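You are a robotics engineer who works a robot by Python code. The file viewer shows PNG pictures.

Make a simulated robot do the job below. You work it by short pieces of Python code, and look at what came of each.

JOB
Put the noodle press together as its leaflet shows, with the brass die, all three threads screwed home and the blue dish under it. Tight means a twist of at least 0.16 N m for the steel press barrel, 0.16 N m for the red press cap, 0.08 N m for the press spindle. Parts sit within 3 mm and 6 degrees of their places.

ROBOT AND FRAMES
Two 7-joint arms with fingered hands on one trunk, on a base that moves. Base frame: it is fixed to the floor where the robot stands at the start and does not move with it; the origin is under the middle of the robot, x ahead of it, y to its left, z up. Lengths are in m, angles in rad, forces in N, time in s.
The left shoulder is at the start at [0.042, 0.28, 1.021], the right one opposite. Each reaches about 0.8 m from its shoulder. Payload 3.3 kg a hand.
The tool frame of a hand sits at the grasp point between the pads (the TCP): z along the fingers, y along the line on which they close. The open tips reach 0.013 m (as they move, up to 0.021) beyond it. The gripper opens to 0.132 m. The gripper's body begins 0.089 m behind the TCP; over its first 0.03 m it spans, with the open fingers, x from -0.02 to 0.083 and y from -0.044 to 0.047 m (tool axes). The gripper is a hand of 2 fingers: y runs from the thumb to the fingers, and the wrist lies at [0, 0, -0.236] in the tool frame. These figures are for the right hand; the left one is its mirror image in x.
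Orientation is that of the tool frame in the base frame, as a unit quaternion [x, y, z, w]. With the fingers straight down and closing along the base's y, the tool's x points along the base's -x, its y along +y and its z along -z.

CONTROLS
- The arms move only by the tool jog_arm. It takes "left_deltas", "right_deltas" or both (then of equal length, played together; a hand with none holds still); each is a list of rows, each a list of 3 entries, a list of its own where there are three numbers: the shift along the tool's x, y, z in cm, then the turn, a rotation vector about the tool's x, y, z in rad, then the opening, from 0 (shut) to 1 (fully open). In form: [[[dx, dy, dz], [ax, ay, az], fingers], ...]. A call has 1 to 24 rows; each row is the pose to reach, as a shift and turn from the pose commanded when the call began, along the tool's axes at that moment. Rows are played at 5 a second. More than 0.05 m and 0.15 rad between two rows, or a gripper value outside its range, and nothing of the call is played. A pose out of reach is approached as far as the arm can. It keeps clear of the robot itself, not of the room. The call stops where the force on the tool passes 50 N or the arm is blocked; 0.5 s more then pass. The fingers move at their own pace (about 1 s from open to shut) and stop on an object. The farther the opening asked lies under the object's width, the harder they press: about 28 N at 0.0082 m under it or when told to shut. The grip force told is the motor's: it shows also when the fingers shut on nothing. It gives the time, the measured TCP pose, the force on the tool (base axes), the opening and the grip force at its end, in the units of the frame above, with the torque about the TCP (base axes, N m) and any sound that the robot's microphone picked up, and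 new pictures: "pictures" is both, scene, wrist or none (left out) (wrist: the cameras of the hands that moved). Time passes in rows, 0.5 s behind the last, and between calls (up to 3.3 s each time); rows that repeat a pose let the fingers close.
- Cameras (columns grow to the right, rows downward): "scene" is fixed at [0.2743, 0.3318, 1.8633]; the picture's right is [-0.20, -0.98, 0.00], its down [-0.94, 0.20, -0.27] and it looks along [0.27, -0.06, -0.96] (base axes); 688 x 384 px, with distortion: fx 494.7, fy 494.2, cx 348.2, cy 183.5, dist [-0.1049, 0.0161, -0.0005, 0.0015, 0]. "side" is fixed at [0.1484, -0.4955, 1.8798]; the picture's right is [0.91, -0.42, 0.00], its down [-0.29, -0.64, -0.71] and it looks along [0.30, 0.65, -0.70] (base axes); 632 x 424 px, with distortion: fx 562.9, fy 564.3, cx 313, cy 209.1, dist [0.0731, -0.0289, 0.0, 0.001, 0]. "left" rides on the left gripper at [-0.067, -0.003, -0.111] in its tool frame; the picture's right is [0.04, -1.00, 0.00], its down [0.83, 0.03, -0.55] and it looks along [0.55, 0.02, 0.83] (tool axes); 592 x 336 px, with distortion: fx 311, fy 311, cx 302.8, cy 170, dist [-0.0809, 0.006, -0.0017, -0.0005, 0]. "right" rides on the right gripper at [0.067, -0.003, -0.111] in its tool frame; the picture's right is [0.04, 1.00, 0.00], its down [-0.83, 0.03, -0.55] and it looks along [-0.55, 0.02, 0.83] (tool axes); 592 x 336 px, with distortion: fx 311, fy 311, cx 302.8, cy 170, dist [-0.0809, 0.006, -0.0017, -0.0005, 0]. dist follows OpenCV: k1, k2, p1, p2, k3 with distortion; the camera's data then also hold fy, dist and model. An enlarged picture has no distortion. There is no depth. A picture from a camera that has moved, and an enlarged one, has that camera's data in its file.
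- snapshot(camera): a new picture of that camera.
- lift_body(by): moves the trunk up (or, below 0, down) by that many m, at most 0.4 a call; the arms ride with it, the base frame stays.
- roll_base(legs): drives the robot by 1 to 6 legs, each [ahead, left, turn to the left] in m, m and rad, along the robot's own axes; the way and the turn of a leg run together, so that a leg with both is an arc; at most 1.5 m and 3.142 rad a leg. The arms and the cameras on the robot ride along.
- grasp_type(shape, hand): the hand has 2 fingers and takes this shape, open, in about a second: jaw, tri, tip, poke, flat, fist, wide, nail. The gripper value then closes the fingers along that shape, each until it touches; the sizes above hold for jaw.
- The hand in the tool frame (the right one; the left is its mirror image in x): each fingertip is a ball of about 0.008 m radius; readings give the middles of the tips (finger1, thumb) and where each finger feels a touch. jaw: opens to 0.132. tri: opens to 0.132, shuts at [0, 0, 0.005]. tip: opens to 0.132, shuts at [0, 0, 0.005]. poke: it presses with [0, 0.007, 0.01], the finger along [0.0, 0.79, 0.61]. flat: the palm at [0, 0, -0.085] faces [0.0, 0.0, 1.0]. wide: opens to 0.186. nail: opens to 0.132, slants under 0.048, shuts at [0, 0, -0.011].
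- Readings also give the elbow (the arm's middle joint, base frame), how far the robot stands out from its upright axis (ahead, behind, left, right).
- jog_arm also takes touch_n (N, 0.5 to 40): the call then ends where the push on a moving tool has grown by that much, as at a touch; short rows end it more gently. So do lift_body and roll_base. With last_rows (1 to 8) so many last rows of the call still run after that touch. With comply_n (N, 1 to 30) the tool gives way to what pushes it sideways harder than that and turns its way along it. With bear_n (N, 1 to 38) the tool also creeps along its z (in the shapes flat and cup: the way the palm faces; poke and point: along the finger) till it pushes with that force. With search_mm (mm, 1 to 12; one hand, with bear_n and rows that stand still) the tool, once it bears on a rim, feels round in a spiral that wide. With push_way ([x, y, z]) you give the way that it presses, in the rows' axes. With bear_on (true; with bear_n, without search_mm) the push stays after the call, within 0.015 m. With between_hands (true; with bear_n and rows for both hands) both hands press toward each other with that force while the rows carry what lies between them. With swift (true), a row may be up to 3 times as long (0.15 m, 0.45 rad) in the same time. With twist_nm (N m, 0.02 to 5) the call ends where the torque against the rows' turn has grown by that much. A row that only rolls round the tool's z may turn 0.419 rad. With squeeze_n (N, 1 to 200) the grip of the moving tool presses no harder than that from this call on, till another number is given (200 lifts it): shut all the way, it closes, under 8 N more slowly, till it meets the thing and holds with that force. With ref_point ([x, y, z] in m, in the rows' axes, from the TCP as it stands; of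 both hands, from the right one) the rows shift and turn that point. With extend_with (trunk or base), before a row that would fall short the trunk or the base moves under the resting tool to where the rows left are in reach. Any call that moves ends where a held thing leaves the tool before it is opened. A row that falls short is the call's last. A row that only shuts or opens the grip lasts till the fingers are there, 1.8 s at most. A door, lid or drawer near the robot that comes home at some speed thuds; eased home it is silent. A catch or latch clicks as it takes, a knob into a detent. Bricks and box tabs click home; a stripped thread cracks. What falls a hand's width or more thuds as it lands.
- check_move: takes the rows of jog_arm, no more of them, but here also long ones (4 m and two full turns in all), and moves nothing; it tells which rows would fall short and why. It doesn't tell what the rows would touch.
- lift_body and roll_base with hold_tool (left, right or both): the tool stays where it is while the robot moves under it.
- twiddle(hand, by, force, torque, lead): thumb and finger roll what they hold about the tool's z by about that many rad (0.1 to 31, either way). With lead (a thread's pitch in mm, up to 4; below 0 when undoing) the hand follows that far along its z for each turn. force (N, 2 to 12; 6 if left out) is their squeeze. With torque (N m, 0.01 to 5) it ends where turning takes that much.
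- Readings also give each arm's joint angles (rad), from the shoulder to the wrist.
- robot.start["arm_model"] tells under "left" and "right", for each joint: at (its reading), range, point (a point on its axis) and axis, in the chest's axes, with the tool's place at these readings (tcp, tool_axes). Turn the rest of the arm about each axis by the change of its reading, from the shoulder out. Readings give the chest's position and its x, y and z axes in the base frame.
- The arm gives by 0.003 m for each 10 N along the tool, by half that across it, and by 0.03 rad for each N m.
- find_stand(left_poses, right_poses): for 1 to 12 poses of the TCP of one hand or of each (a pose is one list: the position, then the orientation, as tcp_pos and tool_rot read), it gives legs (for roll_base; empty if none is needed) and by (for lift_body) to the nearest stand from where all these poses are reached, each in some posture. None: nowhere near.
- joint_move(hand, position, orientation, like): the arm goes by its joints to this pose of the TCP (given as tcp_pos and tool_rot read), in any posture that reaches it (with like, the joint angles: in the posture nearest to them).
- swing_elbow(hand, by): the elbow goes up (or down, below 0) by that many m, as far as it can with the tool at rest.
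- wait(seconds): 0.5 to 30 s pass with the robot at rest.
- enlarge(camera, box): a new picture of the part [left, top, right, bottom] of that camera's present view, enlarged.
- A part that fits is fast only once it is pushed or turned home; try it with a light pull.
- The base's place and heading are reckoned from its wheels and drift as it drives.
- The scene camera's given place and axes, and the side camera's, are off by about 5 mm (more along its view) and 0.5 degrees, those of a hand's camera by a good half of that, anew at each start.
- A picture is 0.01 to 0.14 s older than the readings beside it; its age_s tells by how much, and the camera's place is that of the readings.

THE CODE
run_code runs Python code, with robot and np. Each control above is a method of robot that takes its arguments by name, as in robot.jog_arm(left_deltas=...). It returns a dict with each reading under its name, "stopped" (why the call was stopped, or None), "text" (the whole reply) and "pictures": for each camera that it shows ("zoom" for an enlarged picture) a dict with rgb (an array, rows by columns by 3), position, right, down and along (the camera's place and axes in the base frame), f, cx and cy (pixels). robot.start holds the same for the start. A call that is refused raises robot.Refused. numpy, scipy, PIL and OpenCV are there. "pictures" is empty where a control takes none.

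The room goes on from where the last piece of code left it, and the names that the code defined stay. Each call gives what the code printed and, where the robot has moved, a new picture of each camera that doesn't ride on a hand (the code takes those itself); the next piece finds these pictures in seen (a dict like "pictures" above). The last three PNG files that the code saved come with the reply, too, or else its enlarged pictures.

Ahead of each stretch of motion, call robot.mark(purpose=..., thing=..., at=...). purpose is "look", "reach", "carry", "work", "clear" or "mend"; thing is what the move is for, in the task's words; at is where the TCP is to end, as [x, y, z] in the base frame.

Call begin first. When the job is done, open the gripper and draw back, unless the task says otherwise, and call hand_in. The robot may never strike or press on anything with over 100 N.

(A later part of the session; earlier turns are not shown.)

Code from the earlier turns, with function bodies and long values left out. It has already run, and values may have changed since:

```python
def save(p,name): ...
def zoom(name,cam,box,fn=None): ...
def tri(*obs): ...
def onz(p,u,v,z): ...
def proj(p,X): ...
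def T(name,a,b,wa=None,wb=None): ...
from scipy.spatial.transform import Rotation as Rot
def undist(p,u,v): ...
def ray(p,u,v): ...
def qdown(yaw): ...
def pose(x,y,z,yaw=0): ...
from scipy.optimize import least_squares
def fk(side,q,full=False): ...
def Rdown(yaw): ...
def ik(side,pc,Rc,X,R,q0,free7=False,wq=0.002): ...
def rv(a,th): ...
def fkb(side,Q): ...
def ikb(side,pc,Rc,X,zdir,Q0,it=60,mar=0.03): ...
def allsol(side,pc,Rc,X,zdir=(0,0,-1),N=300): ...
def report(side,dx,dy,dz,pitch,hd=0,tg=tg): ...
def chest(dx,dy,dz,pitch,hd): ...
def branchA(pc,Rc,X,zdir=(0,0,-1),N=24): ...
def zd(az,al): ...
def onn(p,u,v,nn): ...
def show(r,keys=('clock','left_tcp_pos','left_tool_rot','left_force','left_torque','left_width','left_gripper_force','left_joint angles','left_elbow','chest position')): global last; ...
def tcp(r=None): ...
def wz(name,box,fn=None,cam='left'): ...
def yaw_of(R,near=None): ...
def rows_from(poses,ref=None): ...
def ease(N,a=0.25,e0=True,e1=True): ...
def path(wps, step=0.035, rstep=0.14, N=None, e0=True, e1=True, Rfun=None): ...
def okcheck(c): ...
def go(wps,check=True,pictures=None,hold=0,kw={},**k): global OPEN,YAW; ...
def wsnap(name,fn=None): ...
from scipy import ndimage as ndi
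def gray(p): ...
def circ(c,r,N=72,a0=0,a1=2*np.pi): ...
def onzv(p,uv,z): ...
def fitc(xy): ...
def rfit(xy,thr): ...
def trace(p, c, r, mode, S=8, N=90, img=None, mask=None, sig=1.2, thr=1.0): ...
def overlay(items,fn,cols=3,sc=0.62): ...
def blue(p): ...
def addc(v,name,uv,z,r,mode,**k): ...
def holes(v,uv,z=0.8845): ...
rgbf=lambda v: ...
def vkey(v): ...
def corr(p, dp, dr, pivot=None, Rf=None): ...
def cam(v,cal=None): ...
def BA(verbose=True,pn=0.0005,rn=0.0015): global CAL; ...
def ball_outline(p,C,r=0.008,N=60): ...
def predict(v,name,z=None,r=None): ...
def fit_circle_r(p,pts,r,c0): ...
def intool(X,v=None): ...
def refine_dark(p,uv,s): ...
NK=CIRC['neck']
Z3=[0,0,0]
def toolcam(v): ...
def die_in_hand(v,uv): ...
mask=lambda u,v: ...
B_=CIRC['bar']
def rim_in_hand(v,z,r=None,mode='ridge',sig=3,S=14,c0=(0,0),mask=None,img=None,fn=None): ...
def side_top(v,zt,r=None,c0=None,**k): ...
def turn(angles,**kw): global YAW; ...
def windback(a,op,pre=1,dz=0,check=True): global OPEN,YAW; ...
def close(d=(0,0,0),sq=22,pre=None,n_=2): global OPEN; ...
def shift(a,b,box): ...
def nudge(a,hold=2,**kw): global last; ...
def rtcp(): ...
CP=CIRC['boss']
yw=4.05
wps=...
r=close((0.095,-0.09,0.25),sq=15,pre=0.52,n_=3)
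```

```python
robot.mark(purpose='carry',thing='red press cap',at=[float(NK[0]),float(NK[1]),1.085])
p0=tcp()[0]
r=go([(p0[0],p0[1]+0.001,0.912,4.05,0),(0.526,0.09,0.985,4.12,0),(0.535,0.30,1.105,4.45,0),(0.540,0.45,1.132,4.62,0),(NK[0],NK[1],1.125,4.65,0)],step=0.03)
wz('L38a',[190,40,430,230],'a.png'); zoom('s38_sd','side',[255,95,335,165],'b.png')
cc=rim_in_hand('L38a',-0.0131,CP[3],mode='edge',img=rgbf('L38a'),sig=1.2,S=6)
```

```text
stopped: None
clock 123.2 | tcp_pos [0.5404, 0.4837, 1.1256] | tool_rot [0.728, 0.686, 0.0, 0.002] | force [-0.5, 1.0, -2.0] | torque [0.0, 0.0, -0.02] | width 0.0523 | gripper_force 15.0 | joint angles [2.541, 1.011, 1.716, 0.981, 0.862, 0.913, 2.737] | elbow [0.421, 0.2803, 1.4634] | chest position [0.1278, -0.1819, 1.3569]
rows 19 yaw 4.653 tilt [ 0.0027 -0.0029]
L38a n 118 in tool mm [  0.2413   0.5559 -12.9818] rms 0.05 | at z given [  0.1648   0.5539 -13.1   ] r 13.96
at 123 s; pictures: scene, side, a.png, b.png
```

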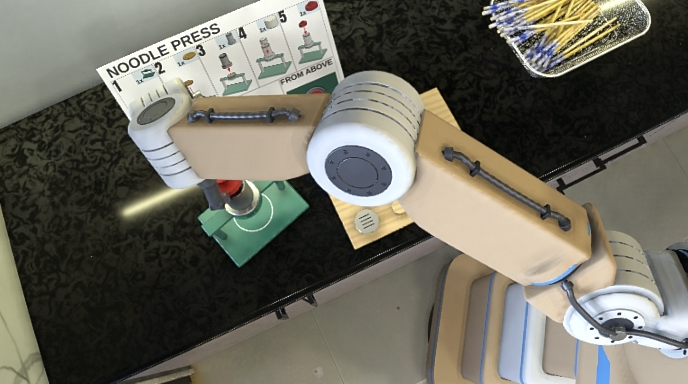

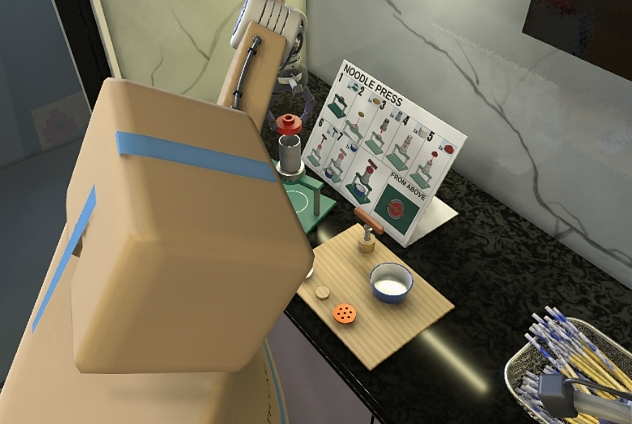

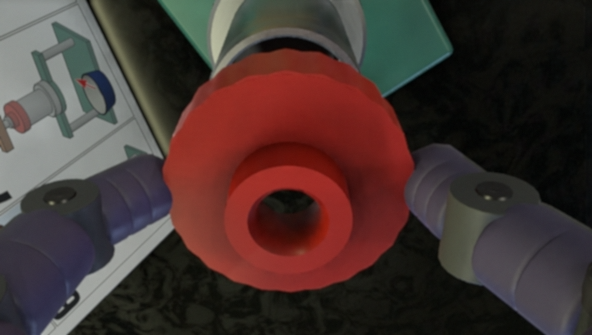

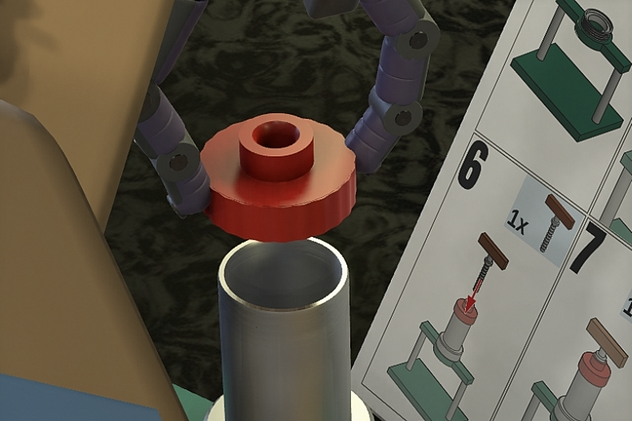

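```python
def fixr(p,pts,z,r):
    s=least_squares(lambda c_:np.linalg.norm(onzv(p,pts,z)[:,:2]-c_,axis=1)-r,onzv(p,pts,z)[:,:2].mean(0)*0,x_scale=1e-3); return s.x*[1e3,-1e3],np.sqrt((s.fun**2).mean())*1e3
p=toolcam('L38a')
pts,c,r_=trace(p,[-0.002,0,-0.051],B_[3],'ridge',sig=2.2,S=12,N=200,mask=lambda u,v:v<58 and 228<u<345); print(len(pts),c,r_,fixr(p,pts,-0.051,B_[3]))
its=[(p,[pts])]
def red(p): a=p['rgb'].astype(float); return (a[:,:,0]-a[:,:,1])/(a.sum(2)+30)*300
for v in ('L37a','L38a'):
    p=toolcam(v); pts,c,r_=trace(p,[0,0,0.001],0.0292,'out',img=red(p),S=6,N=200,thr=2.0,mask=lambda u,w:w>(195 if v=='L37a' else 215)); print(v,'far top edge',len(pts),fixr(p,pts,0.001,0.0292))
    pts2,c,r_=trace(p,[0,0,-0.015],0.0292,'out',img=red(p),S=6,N=200,thr=2.0,mask=lambda u,w:w<(50 if v=='L37a' else 85)); print(v,'near bottom edge',len(pts2),fixr(p,pts2,-0.015,0.0292))
its.append((p,[pts,pts2]))
p=cam('s38_sd'); pts,c,r_=trace(p,[NK[0],NK[1],1.138],CP[3],'edge',img=rgbf('s38_sd'),S=10); print('side boss',c,r_,'lateral',(c[:2]-NK[:2])@[0.928,-0.372],'along',(c[:2]-NK[:2])@[0.372,0.928])
its.append((p,[pts])); overlay(its,'a.png',cols=3,sc=0.8)
```

```text
49 [ 0.0001 -0.0016 -0.051 ] 0.02438748962282947 (array([-0.5864,  1.5445]), np.float64(0.16120930306329304))
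L37a far top edge 89 (array([0.4363, 0.2282]), np.float64(0.19231776456272123))
L37a near bottom edge 40 (array([-0.2343,  0.2716]), np.float64(0.1592321149176048))
L38a far top edge 89 (array([1.3194, 0.4456]), np.float64(0.2876285777501355))
L38a near bottom edge 53 (array([-0.403 ,  0.3468]), np.float64(0.31158687514321703))
side boss [0.54   0.4815 1.138 ] 0.013909723539368214 lateral -0.0008031119122416246 along 0.0008366541081883434
at 123 s; pictures: a.png
```

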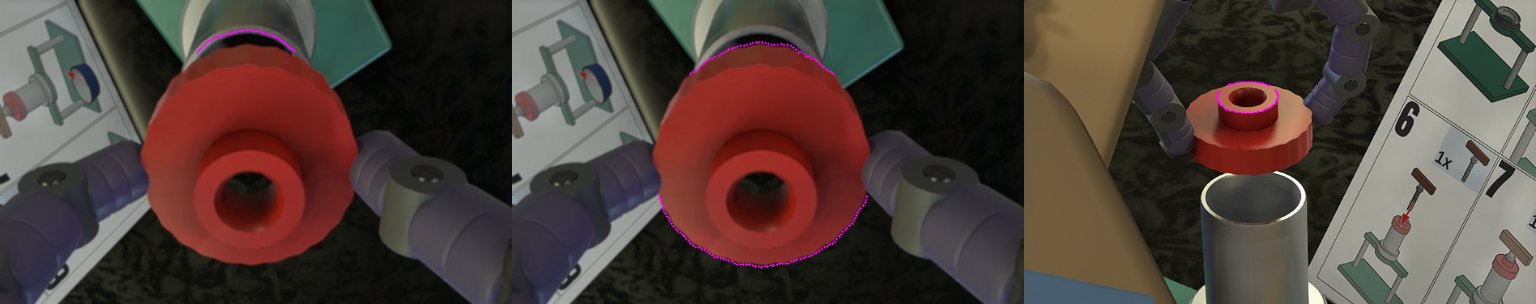

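```python
zs=[0.5,1.3,2.1,2.7,3.1,3.4,3.6,3.75,3.9,4.05,4.2,4.35,4.5,4.65,4.8]
rows=[[[-0.085*min(1,z/1.3),0.08*min(1,z/1.3),z],Z3,0.0] for z in zs]
r=robot.jog_arm(left_deltas=rows,touch_n=3.5); show(r)
wz('L39a',[190,40,430,230],'a.png'); zoom('s39_sd','side',[255,105,335,175],'b.png')
cc=rim_in_hand('L39a',-0.0131,CP[3],mode='edge',img=rgbf('L39a'),sig=1.2,S=6)
side_top('s39_sd',tcp()[0][2]+0.0131,r=CP[3],mode='edge',img=rgbf('s39_sd'),S=10)
```

```text
stopped: stopped in row 11 (left hand): the force on the tool changed by as much as was asked; the commanded pose now lies on the row's line, as far along as the tool got
clock 126.2 | tcp_pos [0.5411, 0.4817, 1.086] | tool_rot [0.727, 0.687, 0.001, -0.001] | force [-2.0, -0.7, 0.0] | torque [0.02, -0.04, 0.02] | width 0.0525 | gripper_force 14.6 | joint angles [2.457, 1.045, 1.82, 1.016, 0.752, 0.85, 2.658] | elbow [0.4317, 0.2788, 1.4471] | chest position [0.1283, -0.1824, 1.3548]
L39a n 119 in tool mm [  0.1176  -0.1641 -13.0325] rms 0.04 | at z given [  0.074   -0.1648 -13.1   ] r 13.97
s39_sd top z on axis 1.0992 lateral mm 0.00 r 0.0140
at 126 s; pictures: scene, side, a.png, b.png
```

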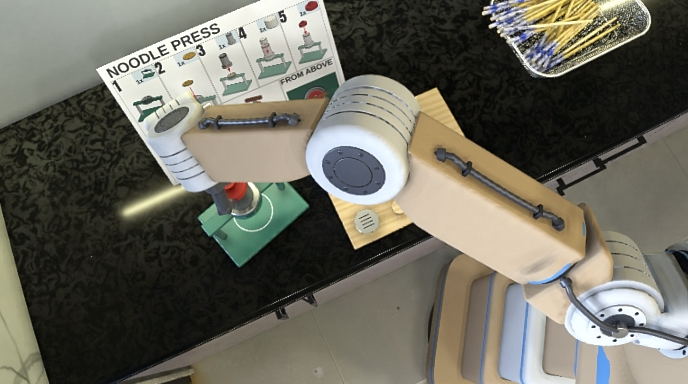

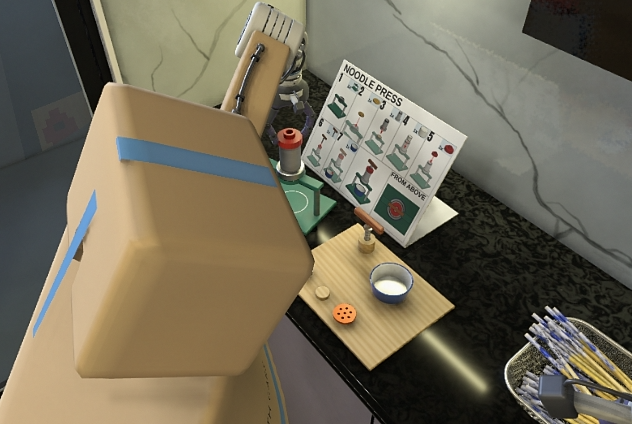

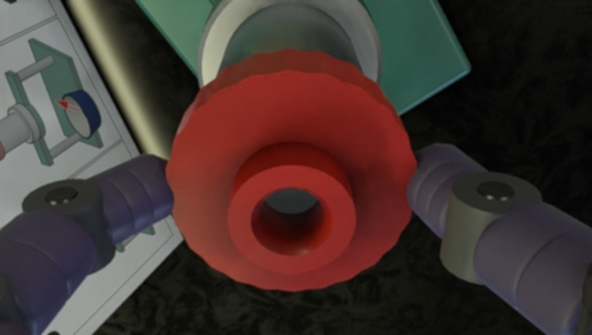

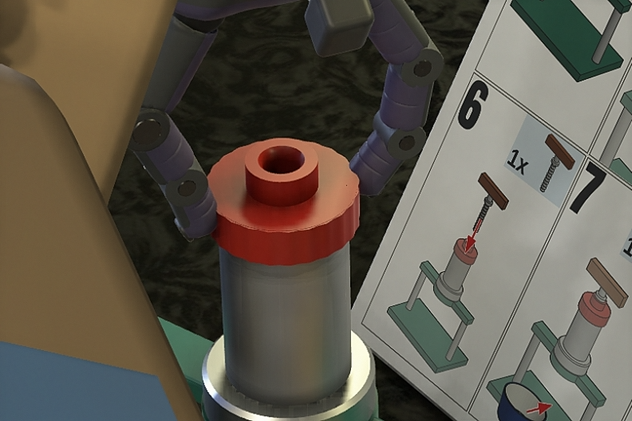

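```python
robot.mark(purpose='work',thing='red press cap',at=[float(NK[0]),float(NK[1]),1.078])
r=turn(np.cumsum([0.15,0.25]+[0.32]*12+[0.22]*8),bear_n=3,twist_nm=0.11)
zoom('s40_sd','side',[255,105,335,175],'b.png')
side_top('s40_sd',tcp()[0][2]+0.0131,r=CP[3],mode='edge',img=rgbf('s40_sd'),S=10)
wz('L40a',[190,40,430,230]); cc=rim_in_hand('L40a',-0.0131,CP[3],mode='edge',img=rgbf('L40a'),sig=1.2,S=6)
```

```text
stopped: None
clock 131.2 | tcp_pos [0.541, 0.4809, 1.0825] | tool_rot [0.626, 0.78, -0.001, -0.001] | force [-3.4, 1.2, 1.5] | torque [0.02, -0.03, 0.06] | width 0.0525 | gripper_force 14.6 | joint angles [2.072, 1.368, 1.901, 0.216, 1.478, 0.822, -2.571] | elbow [0.3918, 0.3203, 1.3624] | chest position [0.128, -0.1819, 1.3548]
turned 6.01 yaw -1.35 mean force None touch [[-0.0001, 0.0291, 0.0053], [0.0008, -0.03, 0.0047]]
["left joints allow a turn about the tool's z of: [0.349, -6.283]", 'stops so far: 1']
s40_sd top z on axis 1.0964 lateral mm 0.04 r 0.0140
L40a n 117 in tool mm [  0.266   -0.1591 -13.1807] rms 0.06 | at z given [  0.3186  -0.1581 -13.1   ] r 13.99
at 131 s; pictures: scene, side, b.png
```

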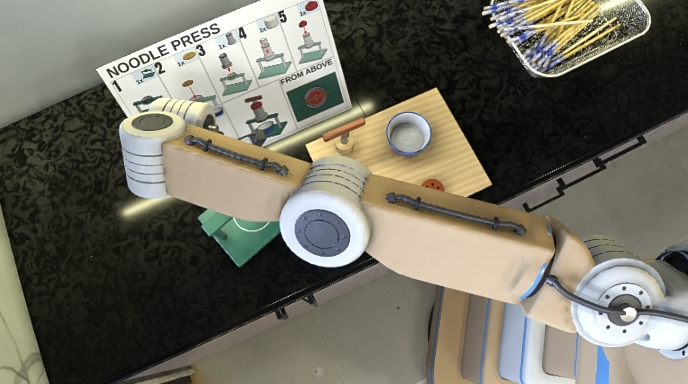

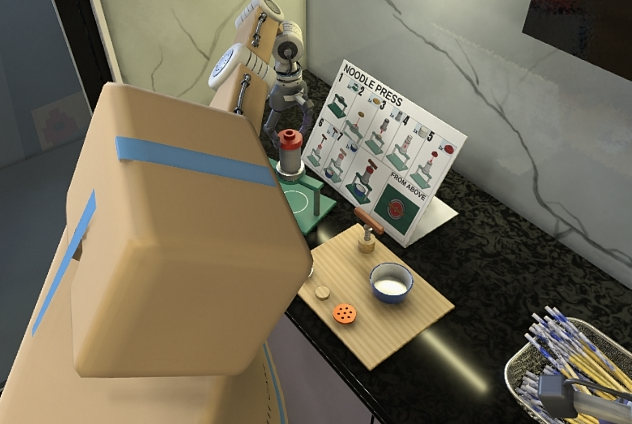

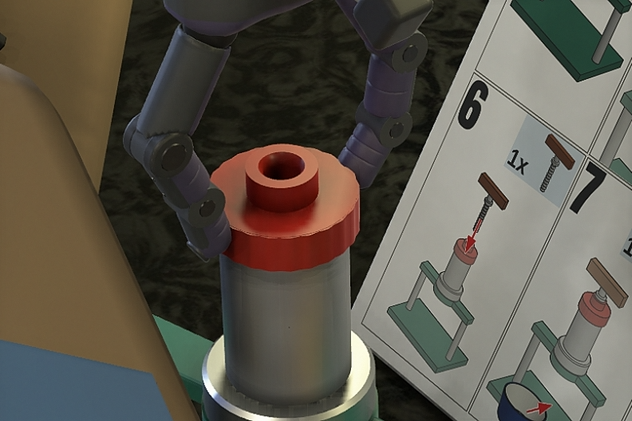

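```python
def capgrip(v,sq=11):
    wz(v,[190,40,430,230]); c=rim_in_hand(v,-0.0131,CP[3],mode='edge',img=rgbf(v),sig=1.2,S=10)
    return close((np.clip(c[0]*100*0.7,-0.1,0.1),np.clip((c[1]*100-0.02)*0.7,-0.1,0.1),0),sq=sq,n_=3)
r=windback(6.0,0.53)
r=capgrip('L41a')
r=turn(np.cumsum([0.15]+[0.25]*23),bear_n=3,twist_nm=0.11)
zoom('s42_sd','side',[255,105,335,175],'b.png')
side_top('s42_sd',tcp()[0][2]+0.0131,r=CP[3],mode='edge',img=rgbf('s42_sd'),S=10)
```

```text
stopped: None
clock 135.6 | tcp_pos [0.5425, 0.4801, 1.0826] | tool_rot [0.727, 0.686, 0.0, 0.0] | force [0.7, 0.6, 0.6] | torque [-0.01, 0.07, -0.01] | width 0.0699 | gripper_force 0.1 | joint angles [2.829, 1.077, 2.1, 1.117, -0.251, 0.909, 1.948] | elbow [0.3957, 0.2959, 1.4584] | chest position [0.1279, -0.183, 1.3539]
yaw 4.654372704041613 [0. 0.]
L41a n 118 in tool mm [  0.5467  -1.2847 -13.611 ] rms 0.05 | at z given [  0.882   -1.2857 -13.1   ] r 14.05
stopped: None
clock 137.3 | tcp_pos [0.5411, 0.4803, 1.0818] | tool_rot [0.728, 0.686, -0.001, 0.0] | force [1.2, 0.4, 0.1] | torque [0.02, 0.01, -0.02] | width 0.0529 | gripper_force 10.6 | joint angles [2.838, 1.073, 2.091, 1.129, -0.25, 0.902, 1.944] | elbow [0.3965, 0.2956, 1.4595] | chest position [0.1282, -0.1816, 1.354]
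touch [[-0.0001, 0.0289, 0.005], [0.0003, -0.0297, 0.0049]] mean [-0.2, -0.25, -0.09]
stopped: None
clock 142.6 | tcp_pos [0.5399, 0.4804, 1.0774] | tool_rot [0.586, 0.81, 0.001, -0.001] | force [-0.1, 2.4, 2.2] | torque [0.02, -0.08, 0.01] | width 0.0534 | gripper_force 11.0 | joint angles [2.016, 1.306, 1.742, 0.302, 1.492, 0.607, -2.487] | elbow [0.4017, 0.3158, 1.3728] | chest position [0.1278, -0.1821, 1.3536]
turned 5.91 yaw -1.25 mean force None touch [[0.0, 0.0303, 0.0052], [0.0005, -0.029, 0.0042]]
["left joints allow a turn about the tool's z of: [0.349, -6.283]", 'stops so far: 1']
s42_sd top z on axis 1.0935 lateral mm -0.02 r 0.0140
at 143 s; pictures: scene, side, b.png
```

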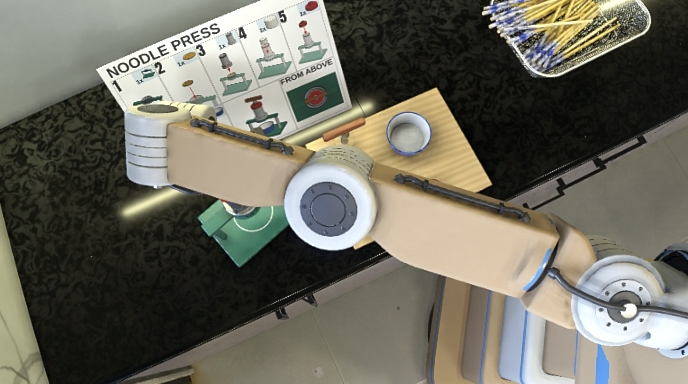

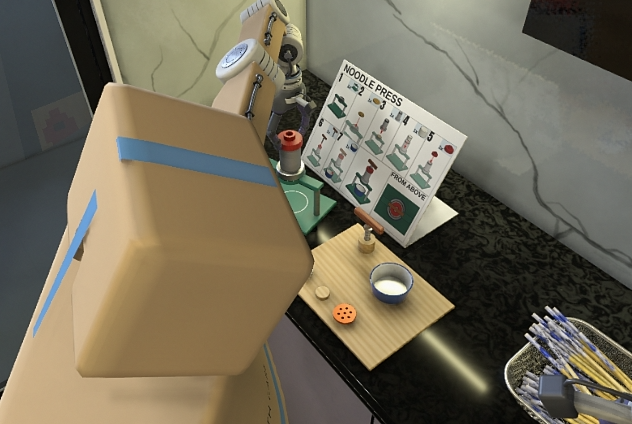

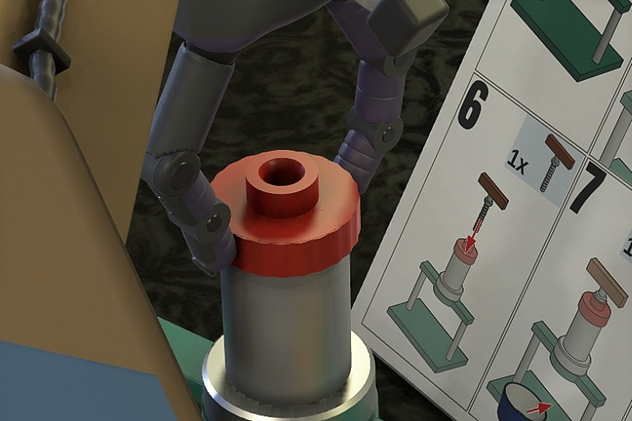

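```python
def capgrip(v,sq=11):
    wz(v,[190,40,430,230]); c=rim_in_hand(v,-0.015,CP[3],mode='edge',img=rgbf(v),sig=1.2,S=12)
    return close((np.clip(c[0]*100*0.7,-0.1,0.1),np.clip((c[1]*100-0.02)*0.7,-0.1,0.1),np.clip(c[2]*100+1.35,-0.35,0.1)),sq=sq,n_=3)
r=windback(5.9,0.53)
r=capgrip('L43a',12)
r=turn(np.cumsum([0.12]+[0.19]*23),bear_n=3,twist_nm=0.11)
zoom('s44_sd','side',[255,105,335,175],'b.png')
side_top('s44_sd',1.092,r=CP[3],mode='edge',img=rgbf('s44_sd'),S=10)
```

```text
stopped: None
clock 147.8 | tcp_pos [0.5395, 0.4782, 1.0779] | tool_rot [0.726, 0.688, -0.001, -0.002] | force [-1.0, -1.3, -0.4] | torque [0.0, -0.02, 0.01] | width 0.0697 | gripper_force 0.1 | joint angles [2.805, 1.077, 2.082, 1.134, -0.188, 0.894, 1.995] | elbow [0.3994, 0.2922, 1.4581] | chest position [0.1291, -0.1822, 1.355]
yaw 4.6586509024769756 [-0.0042  0.0015]
L43a n 120 in tool mm [  1.6048   0.7863 -17.0046] rms 0.05 | at z given [  2.99     0.8267 -15.    ] r 14.27
stopped: None
clock 148.9 | tcp_pos [0.539, 0.4781, 1.0805] | tool_rot [0.728, 0.686, -0.001, 0.0] | force [0.0, 0.0, 0.8] | torque [0.0, 0.03, 0.03] | width 0.0547 | gripper_force 12.0 | joint angles [2.81, 1.07, 2.077, 1.131, -0.187, 0.902, 1.99] | elbow [0.398, 0.2958, 1.4617] | chest position [0.1289, -0.1822, 1.355]
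touch [[0.0003, 0.0295, 0.0052], [0.0006, -0.0286, 0.0048]] mean [-0.62, -0.06, 0.18]
stopped: None
clock 154.1 | tcp_pos [0.5408, 0.4819, 1.0781] | tool_rot [-0.08, 0.997, 0.0, 0.0] | force [1.7, -0.3, 2.7] | torque [0.02, 0.0, 0.04] | width 0.053 | gripper_force 12.7 | joint angles [2.046, 1.222, 1.702, 0.503, 1.419, 0.578, -1.21] | elbow [0.4193, 0.3043, 1.3852] | chest position [0.1291, -0.1826, 1.355]
turned 4.49 yaw 0.16 mean force None touch [[-0.0001, 0.0302, 0.0051], [0.0006, -0.0295, 0.0033]]
["left joints allow a turn about the tool's z of: [1.92, -6.109]", 'stops so far: 1']
s44_sd top z on axis 1.0914 lateral mm -0.04 r 0.0140
at 154 s; pictures: scene, side, b.png
```

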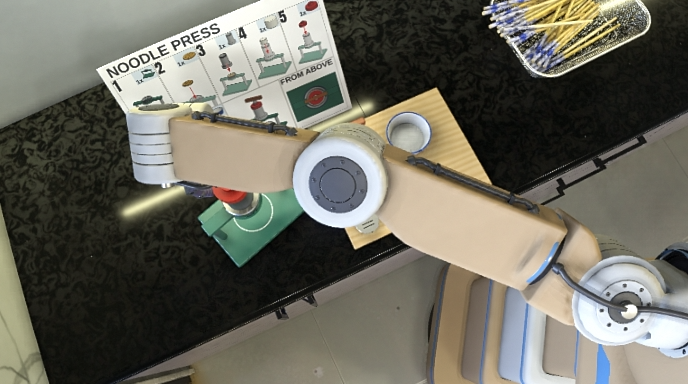

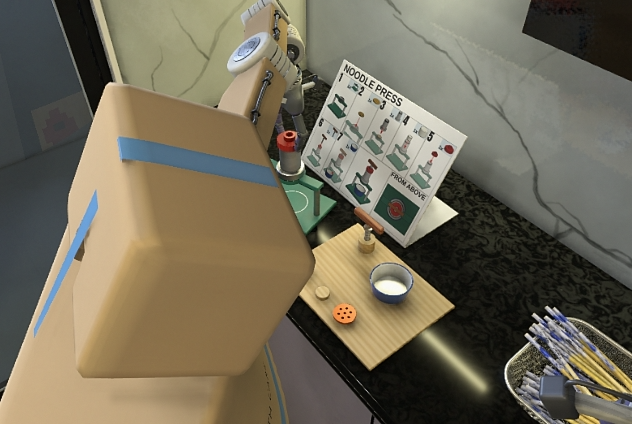

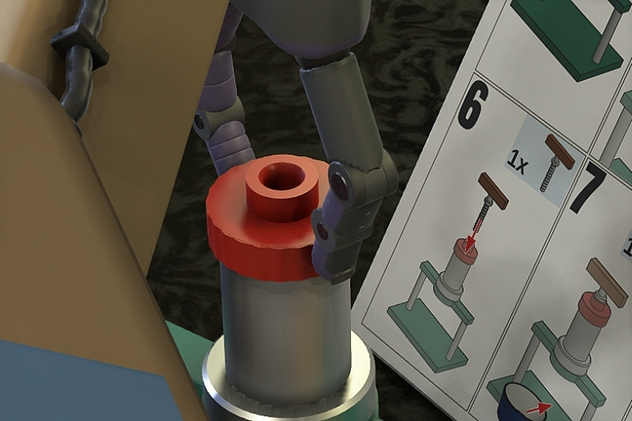

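```python
r=windback(3.9,0.53)
r=capgrip('L45a',14)
r=turn(np.cumsum([0.12]+[0.2]*8+[0.12]*15),bear_n=4,twist_nm=0.12)
zoom('s46_sd','side',[255,105,335,175],'b.png')
side_top('s46_sd',1.090,r=CP[3],mode='edge',img=rgbf('s46_sd'),S=10)
```

```text
stopped: None
clock 157.4 | tcp_pos [0.5406, 0.48, 1.0787] | tool_rot [0.894, 0.447, 0.0, 0.001] | force [-0.9, 0.5, 0.5] | torque [-0.04, -0.02, 0.03] | width 0.07 | gripper_force 0.0 | joint angles [2.74, 1.052, 2.011, 1.136, 0.031, 0.906, 1.557] | elbow [0.4084, 0.2903, 1.4577] | chest position [0.1293, -0.182, 1.352]
yaw 4.068887070827156 [ 0.0009 -0.0018]
L45a n 120 in tool mm [  0.5033  -0.1497 -13.514 ] rms 0.05 | at z given [ -0.4698  -0.1642 -15.    ] r 13.76
stopped: None
clock 159.0 | tcp_pos [0.5405, 0.4806, 1.0774] | tool_rot [0.896, 0.445, -0.001, 0.001] | force [-0.5, 1.3, 0.7] | torque [0.01, 0.01, 0.01] | width 0.0526 | gripper_force 13.7 | joint angles [2.733, 1.056, 2.014, 1.131, 0.035, 0.906, 1.553] | elbow [0.4085, 0.291, 1.4624] | chest position [0.1292, -0.1818, 1.352]
touch [[0.0004, 0.0288, 0.0051], [0.0002, -0.0293, 0.0047]] mean [-1.12, 0.16, -0.37]
stopped: stopped in row 15 (left hand): the torque grew by the amount asked; the commanded pose is now the measured one
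clock 162.4 | tcp_pos [0.5404, 0.4817, 1.0748] | tool_rot [0.79, -0.613, -0.004, -0.001] | force [0.4, 0.0, 0.8] | torque [-0.03, -0.01, -0.2] | width 0.0526 | gripper_force 14.2 | joint angles [2.328, 1.072, 1.803, 0.946, 0.927, 0.785, -0.037] | elbow [0.4312, 0.2822, 1.4275] | chest position [0.1295, -0.1823, 1.352]
turned 2.24 yaw 1.82 mean force None touch [[-0.0005, 0.0301, 0.0049], [0.0002, -0.0302, 0.0046]]
["left joints allow a turn about the tool's z of: [3.491, -4.538]", 'stops so far: 1', 'stopped in row 15 (left hand): the torque grew by the amount asked; the commanded pose is now the measured one']
s46_sd top z on axis 1.0903 lateral mm 0.01 r 0.0140
at 162 s; pictures: scene, side, b.png
```

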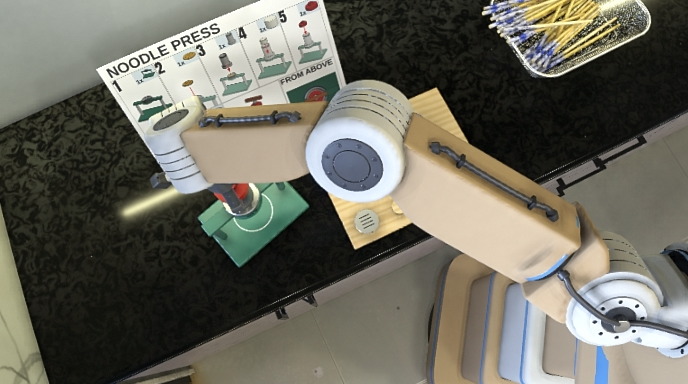

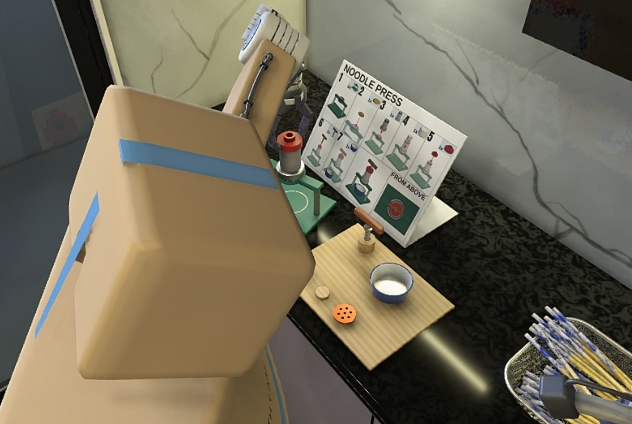

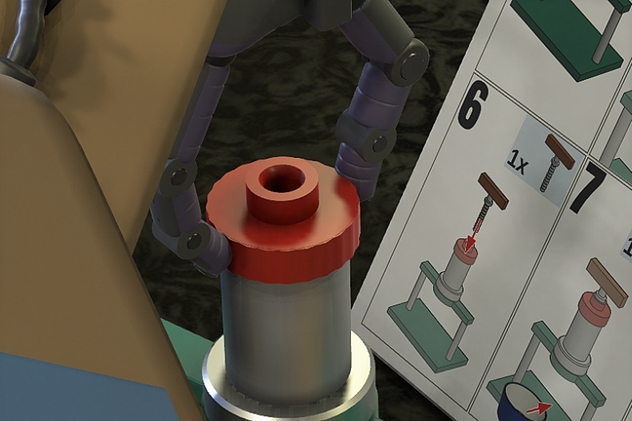

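```python
r=robot.jog_arm(left_deltas=[[Z3,[0,0,a],0.0] for a in (0.04,0.07,0.085,0.085,0.085)],bear_n=4); show(r); print(r.get('left_mean force'),r.get('left_touch'))
zoom('s47_sd','side',[255,115,350,225],'b.png'); print('stand end shift px',shift('s19_sd','s47_sd',(340,230,420,310)))
```

```text
stopped: None
clock 163.9 | tcp_pos [0.5403, 0.4817, 1.0743] | tool_rot [0.769, -0.64, -0.005, -0.002] | force [1.5, 1.0, 3.2] | torque [0.01, -0.01, 0.21] | width 0.0526 | gripper_force 13.2 | joint angles [2.311, 1.072, 1.796, 0.939, 0.951, 0.771, -0.084] | elbow [0.4359, 0.2811, 1.4263] | chest position [0.1296, -0.1823, 1.3521]
[0.46, 0.97, 3.9] [[0.0006, 0.0293, 0.0053], [0.0, -0.0298, 0.0035]]
stand end shift px [ 0.04 -0.01]
at 164 s; pictures: scene, side, b.png
```

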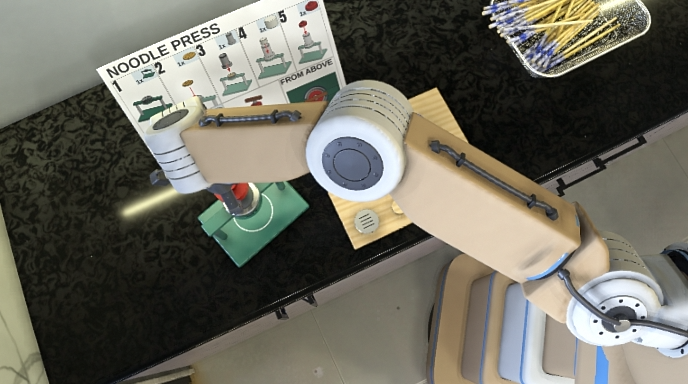

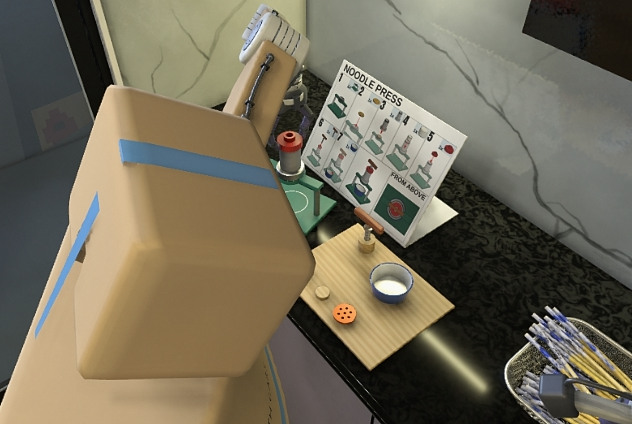

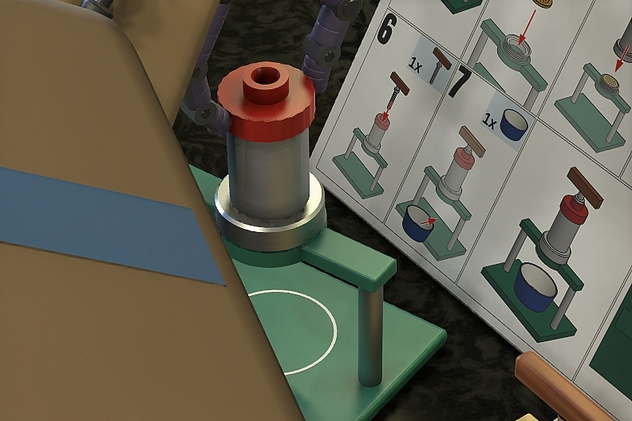

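```python
r=nudge(0.02,hold=1)
zoom('s48_sd','side',[255,115,350,225]); print('stand end shift px',shift('s19_sd','s48_sd',(340,230,420,310)))
# spindle geometry from the earlier pictures
a,b=cam('sp_sc'),cam('sp_sd')
print('holder top',tri((a,320.5,237),(b,293.5,270)))
for nm,pa,pb in [('e1',(160,200),(215,38)),('e2',(468,70),(412,198))]: print(nm,tri((a,*pa),(b,*pb)))
zoom('sp2_sd','side',[345,203,395,258],'a.png'); zoom('sp2_sc','scene',[315,110,380,160],'b.png')
```

```text
a 0.02 torque [0.02, 0.01, 0.26] force None yaw 1.734 j7 -0.096 None [] []
stand end shift px [ 0.02 -0.03]
holder top (array([0.6411, 0.2655, 0.9016]), [np.float64(0.0004593285876265902), np.float64(0.00045932858762670034)])
e1 (array([0.6335, 0.3079, 0.9677]), [np.float64(0.0006597375666534102), np.float64(0.0006597375666531574)])
e2 (array([0.652 , 0.2234, 0.969 ]), [np.float64(0.00039653822009976555), np.float64(0.00039653822010010464)])
at 164 s; pictures: scene, side, a.png, b.png
```

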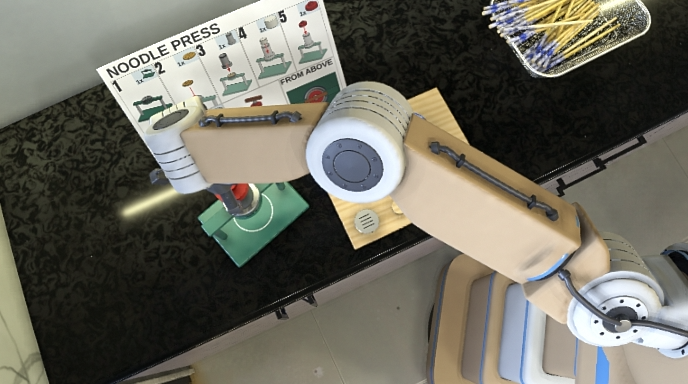

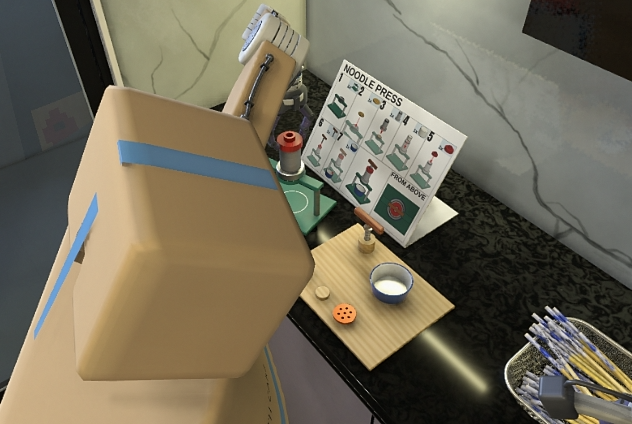

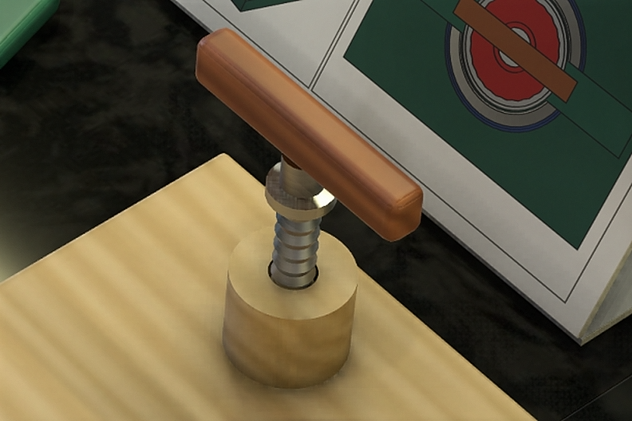

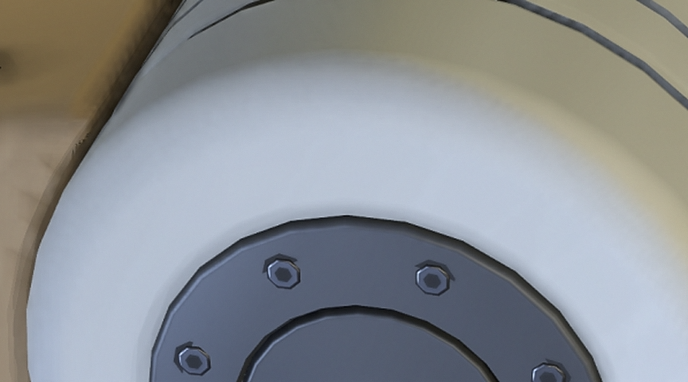

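```python
def boxpts(c,az,L,Wd,H,R=None,n_=14):
    R=Rot.from_euler('z',az).as_matrix() if R is None else R; out=[]
    h=np.array([L,Wd,H])/2
    for ax in range(3):
        o=[i for i in range(3) if i!=ax]
        for s1 in(-1,1):
            for s2 in(-1,1):
                for t_ in np.linspace(-1,1,n_*(3 if ax==0 else 1)//2):
                    q=np.zeros(3); q[ax]=t_; q[o[0]]=s1; q[o[1]]=s2; out.append(c+R@(q*h))
    return np.array(out)
a,b=cam('sp_sc'),cam('sp_sd')
print('collar',tri((a,321,190),(b,301,184)),'rod at holder',tri((a,320.5,240),(b,295,273)))
SPc=np.array([0.6428,0.2657,0.9615]); SPaz=np.arctan2(-0.0845,0.0185); print(SPaz)
its=[]
for p in (a,b):
    its.append((p,[proj(p,boxpts(SPc,SPaz,0.090,0.014,0.015)),proj(p,circ([0.642,0.2656,0.938],0.0105,30)),proj(p,circ([0.6411,0.2655,0.9016],0.02,40)),proj(p,circ([0.6411,0.2655,0.870],0.02,40))]))
overlay(its,'a.png',cols=2,sc=1.25)
```

```text
collar (array([0.6398, 0.2651, 0.9404]), [np.float64(0.0010471349787534894), np.float64(0.0010471349787534341)]) rod at holder (array([0.6413, 0.2655, 0.8998]), [np.float64(0.0008697533505931587), np.float64(0.000869753350593102)])
-1.3552621668907672
at 164 s; pictures: a.png
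```

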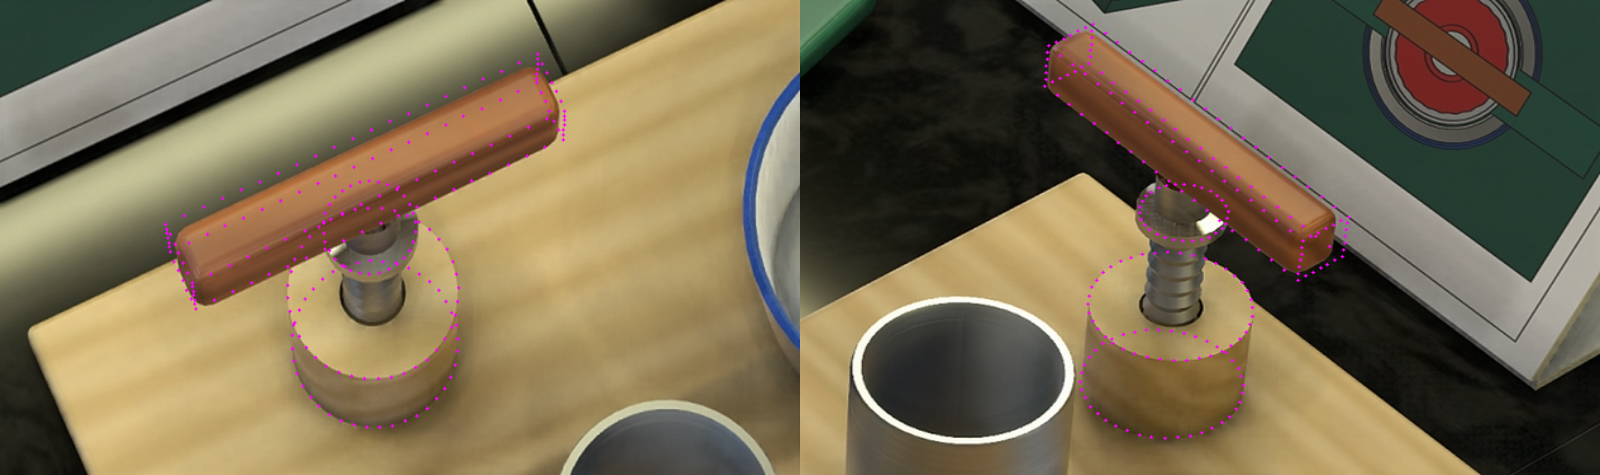

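```python
robot.mark(purpose='clear',thing='red press cap',at=[float(NK[0]),float(NK[1]),1.115])
r=robot.jog_arm(left_deltas=[[Z3,Z3,0.54]]); show(r); OPEN=0.54; YAW=yaw_of(tcp()[1],1.73)
SPc=np.array([0.6413,0.2656,0.962]); ysp=SPaz+np.pi
robot.mark(purpose='reach',thing='press spindle',at=[0.6413,0.2656,0.967])
r=go([(NK[0],NK[1],1.105,1.74,0.54),(0.548,0.46,1.125,1.75,0.5),(0.61,0.33,1.085,1.78,0.35),(SPc[0],SPc[1]+0.002,1.005,ysp,0.3),(SPc[0],SPc[1],0.968,ysp,0.27)],step=0.03)
wz('L49a',[200,20,420,230],'a.png'); zoom('s49_sd','side',[335,190,405,258],'b.png')
```

```text
stopped: None
clock 166.2 | tcp_pos [0.5406, 0.482, 1.0743] | tool_rot [0.765, -0.644, -0.005, 0.0] | force [0.3, -0.7, -0.3] | torque [0.01, 0.01, -0.03] | width 0.0717 | gripper_force 0.0 | joint angles [2.311, 1.077, 1.803, 0.923, 0.953, 0.785, -0.089] | elbow [0.4333, 0.2834, 1.4249] | chest position [0.1292, -0.1817, 1.3521]
stopped: None
clock 169.1 | tcp_pos [0.636, 0.2626, 0.9674] | tool_rot [0.773, -0.634, 0.001, 0.0] | force [-0.5, -0.8, 0.0] | torque [0.0, 0.0, -0.01] | width 0.0361 | gripper_force 0.1 | joint angles [1.801, 0.487, 2.234, 1.395, 0.834, 0.316, 0.222] | elbow [0.5335, 0.1184, 1.3925] | chest position [0.1301, -0.1847, 1.3526]
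rows 12 yaw 1.768 tilt [ 0.0015 -0.0013]
at 169 s; pictures: scene, side, a.png, b.png
```

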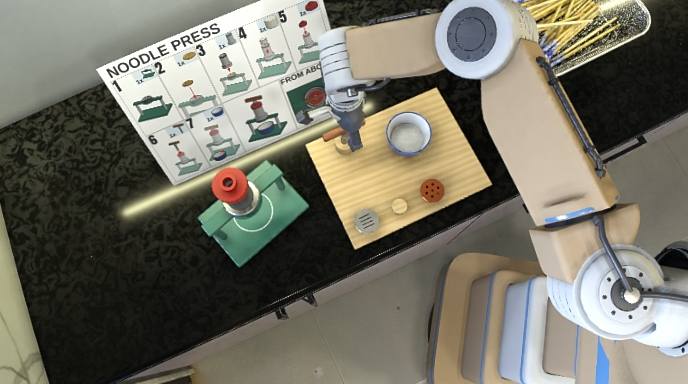

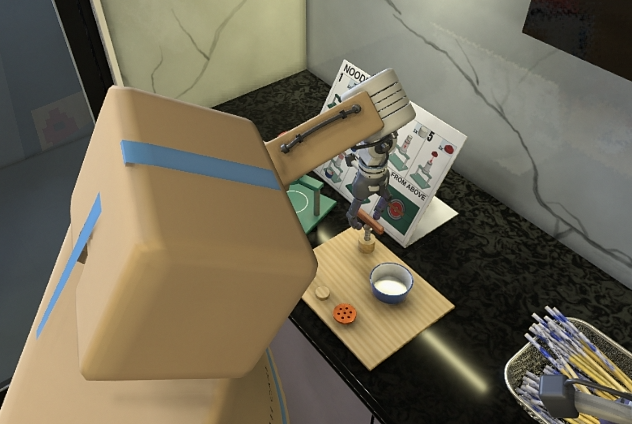

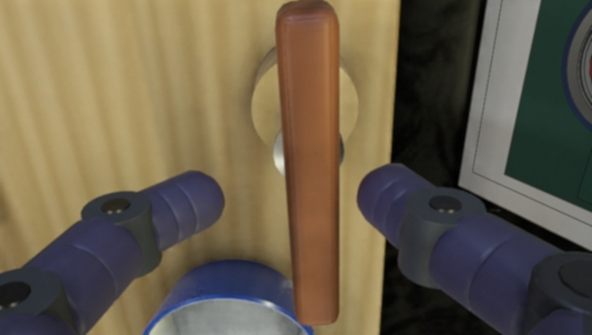

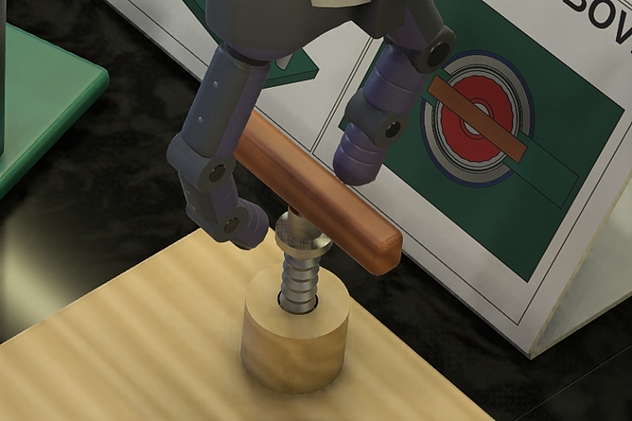

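```python
wz('L49b',[235,5,385,125]); wz('L49c',[235,110,385,235])
def rbox_sil(p,c,az,L=0.09,Wd=0.014,H=0.014,rr=0.003,tilt=(0,0)):
    R=Rot.from_euler('z',az).as_matrix()@Rot.from_rotvec([tilt[0],tilt[1],0]).as_matrix(); h=np.array([L,Wd,H])/2-rr
    k=np.arange(200)+0.5; ph=np.arccos(1-2*k/200); th=np.pi*(1+5**.5)*k; sph=np.c_[np.sin(ph)*np.cos(th),np.sin(ph)*np.sin(th),np.cos(ph)]*rr
    cs=np.array([[i,j,l] for i in(-1,1) for j in(-1,1) for l in(-1,1)])*h
    uv=proj(p,c+((cs[:,None]+sph[None]).reshape(-1,3))@R.T)
    from scipy.spatial import ConvexHull
    H_=ConvexHull(uv); return uv[H_.vertices],H_.equations
def handle_pts(p,c,az,S=8,mask=None,**k):
    V,E=rbox_sil(p,c,az,**k); V=np.vstack([V,V[:1]]); s=np.r_[0,np.cumsum(np.linalg.norm(np.diff(V,axis=0),axis=1))]
    u=np.arange(0,s[-1],4.0); Pp=np.c_[np.interp(u,s,V[:,0]),np.interp(u,s,V[:,1])]
    a=p['rgb'].astype(float); I=(a[:,:,0]-a[:,:,1])/(a[:,:,0]+a[:,:,1]+25)*300; out=[]; ss=np.arange(-S-3,S+3.01,0.25)
    for q in Pp:
        nn=E[np.argmax(E[:,:2]@q+E[:,2]),:2]; w=q+np.outer(ss,nn)
        if w.min()<0 or w[:,0].max()>I.shape[1]-1 or w[:,1].max()>I.shape[0]-1 or (mask and not mask(*q)): continue
        g=-ndi.gaussian_filter1d(ndi.map_coordinates(I,[w[:,1],w[:,0]],order=1),4,order=1); g[np.abs(ss)>S]=-9
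        if g.max()>0.6: out.append(w[np.argmax(g)])
    return np.array(out)
def fit_handle(views,x0,free,S=8,masks=None):
    x=np.array(x0,float)  # cx cy cz az L W H tilty
    for it in range(3):
        kw=lambda x:dict(L=x[4],Wd=x[5],H=x[6],tilt=(0,x[7]))
        obs=[handle_pts(p,x[:3],x[3],S=S if it==0 else 4,mask=masks[i] if masks else None,**kw(x)) for i,p in enumerate(views)]
        def f(y):
            z=x.copy(); z[free]=y
            return np.concatenate([(o@(E:=rbox_sil(p,z[:3],z[3],**kw(z))[1])[:,:2].T+E[:,2]).max(1) for p,o in zip(views,obs)])
        s=least_squares(f,x[free],x_scale=1e-3,loss='soft_l1',diff_step=None); x[free]=s.x
    return x,np.sqrt((s.fun**2).mean()),obs
x,e,obs=fit_handle([cam('sp_sc'),cam('sp_sd'),cam('L1c')],[*SPc,SPaz,0.09,0.014,0.014,0],[0,1,2,3,4,5,6,7]); print('world',x,e); HW=x.copy()
vs=[toolcam(v) for v in ('L49a','L49b','L49c')]
x,e,obs=fit_handle(vs,[-0.001,0.0055,-0.0055,0.0,*HW[4:7],0],[0,1,2,3],S=12); print('tool',x[:3]*[1e3,-1e3,-1e3],x[3],e); HT=x.copy()
p=vs[1]; pts,c,r_=trace(p,[-0.001,0.0055,x[2]-(HW[2]-0.9016)],0.0199,'edge',img=rgbf('L49b'),S=8,N=160,mask=lambda u,v:abs(u-325)>70); print('holder',len(pts),c*[1e3,-1e3,-1e3],r_)
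overlay([(vs[0],[obs[0]]),(vs[1],[obs[1],pts]),(vs[2],[obs[2]])],'a.png',cols=3,sc=0.8)
```

```text
world [ 0.6415  0.2657  0.962  -1.3462  0.0893  0.0133  0.0177 -0.0007] 0.9224867182424126
tool [-2.9485 -5.7173  3.3333] 0.026572497263403716 0.8878391250875062
holder 67 [-3.8916 -5.588  63.7418] 0.019671323808995955
at 169 s; pictures: a.png
```

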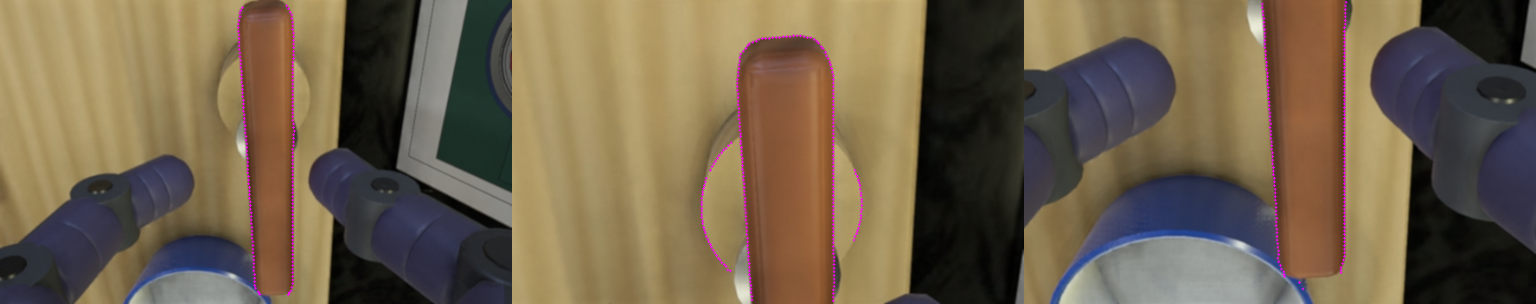

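```python
wv=[cam('sp_sc'),cam('sp_sd'),cam('L1c'),cam('sp2_sd')]
ow=[handle_pts(p,HW[:3],HW[3],S=4,L=HW[4],Wd=HW[5],H=HW[6]) for p in wv]
def f(y):
    out=[]
    for ps_,os_,c,az in((wv,ow,y[0:3],y[3]),(vs,obs,y[4:7],y[7])):
        for p,o in zip(ps_,os_):
            E=rbox_sil(p,c,az,L=y[8],Wd=y[9],H=y[10],rr=y[11])[1]; out.append((o@E[:,:2].T+E[:,2]).max(1))
    return np.concatenate(out)
s=least_squares(f,[*HW[:4],*HT[:4],0.09,0.014,0.016,0.003],x_scale=1e-3,loss='soft_l1',f_scale=0.5); y=s.x
print(y[:4],y[4:7]*[1e3,-1e3,-1e3],y[7],y[8:]*1e3,np.sqrt((s.fun**2).mean())); HD=y[8:].copy()
print('holder',fit_circle_r(vs[1],pts,0.0199,c))
pc_,cc_,rc_=trace(vs[0],[-0.003,0.0056,-0.028],0.0105,'edge',img=rgbf('L49a'),S=5,N=160,mask=lambda u,v:u<279); print('collar',cc_,rc_)
```

```text
[ 0.6414  0.2657  0.9621 -1.3457] [-2.7111 -5.7923  5.2403] 0.026587636981529647 [89.6892 13.5954 18.3153  3.8873] 0.8626412326787963
holder (array([-0.0032,  0.0056, -0.0658]), np.float64(5.011939012288108e-05))
collar [-0.0026  0.0055 -0.028 ] 0.010763907319134321
at 169 s; pictures: none, as the robot has not moved
```

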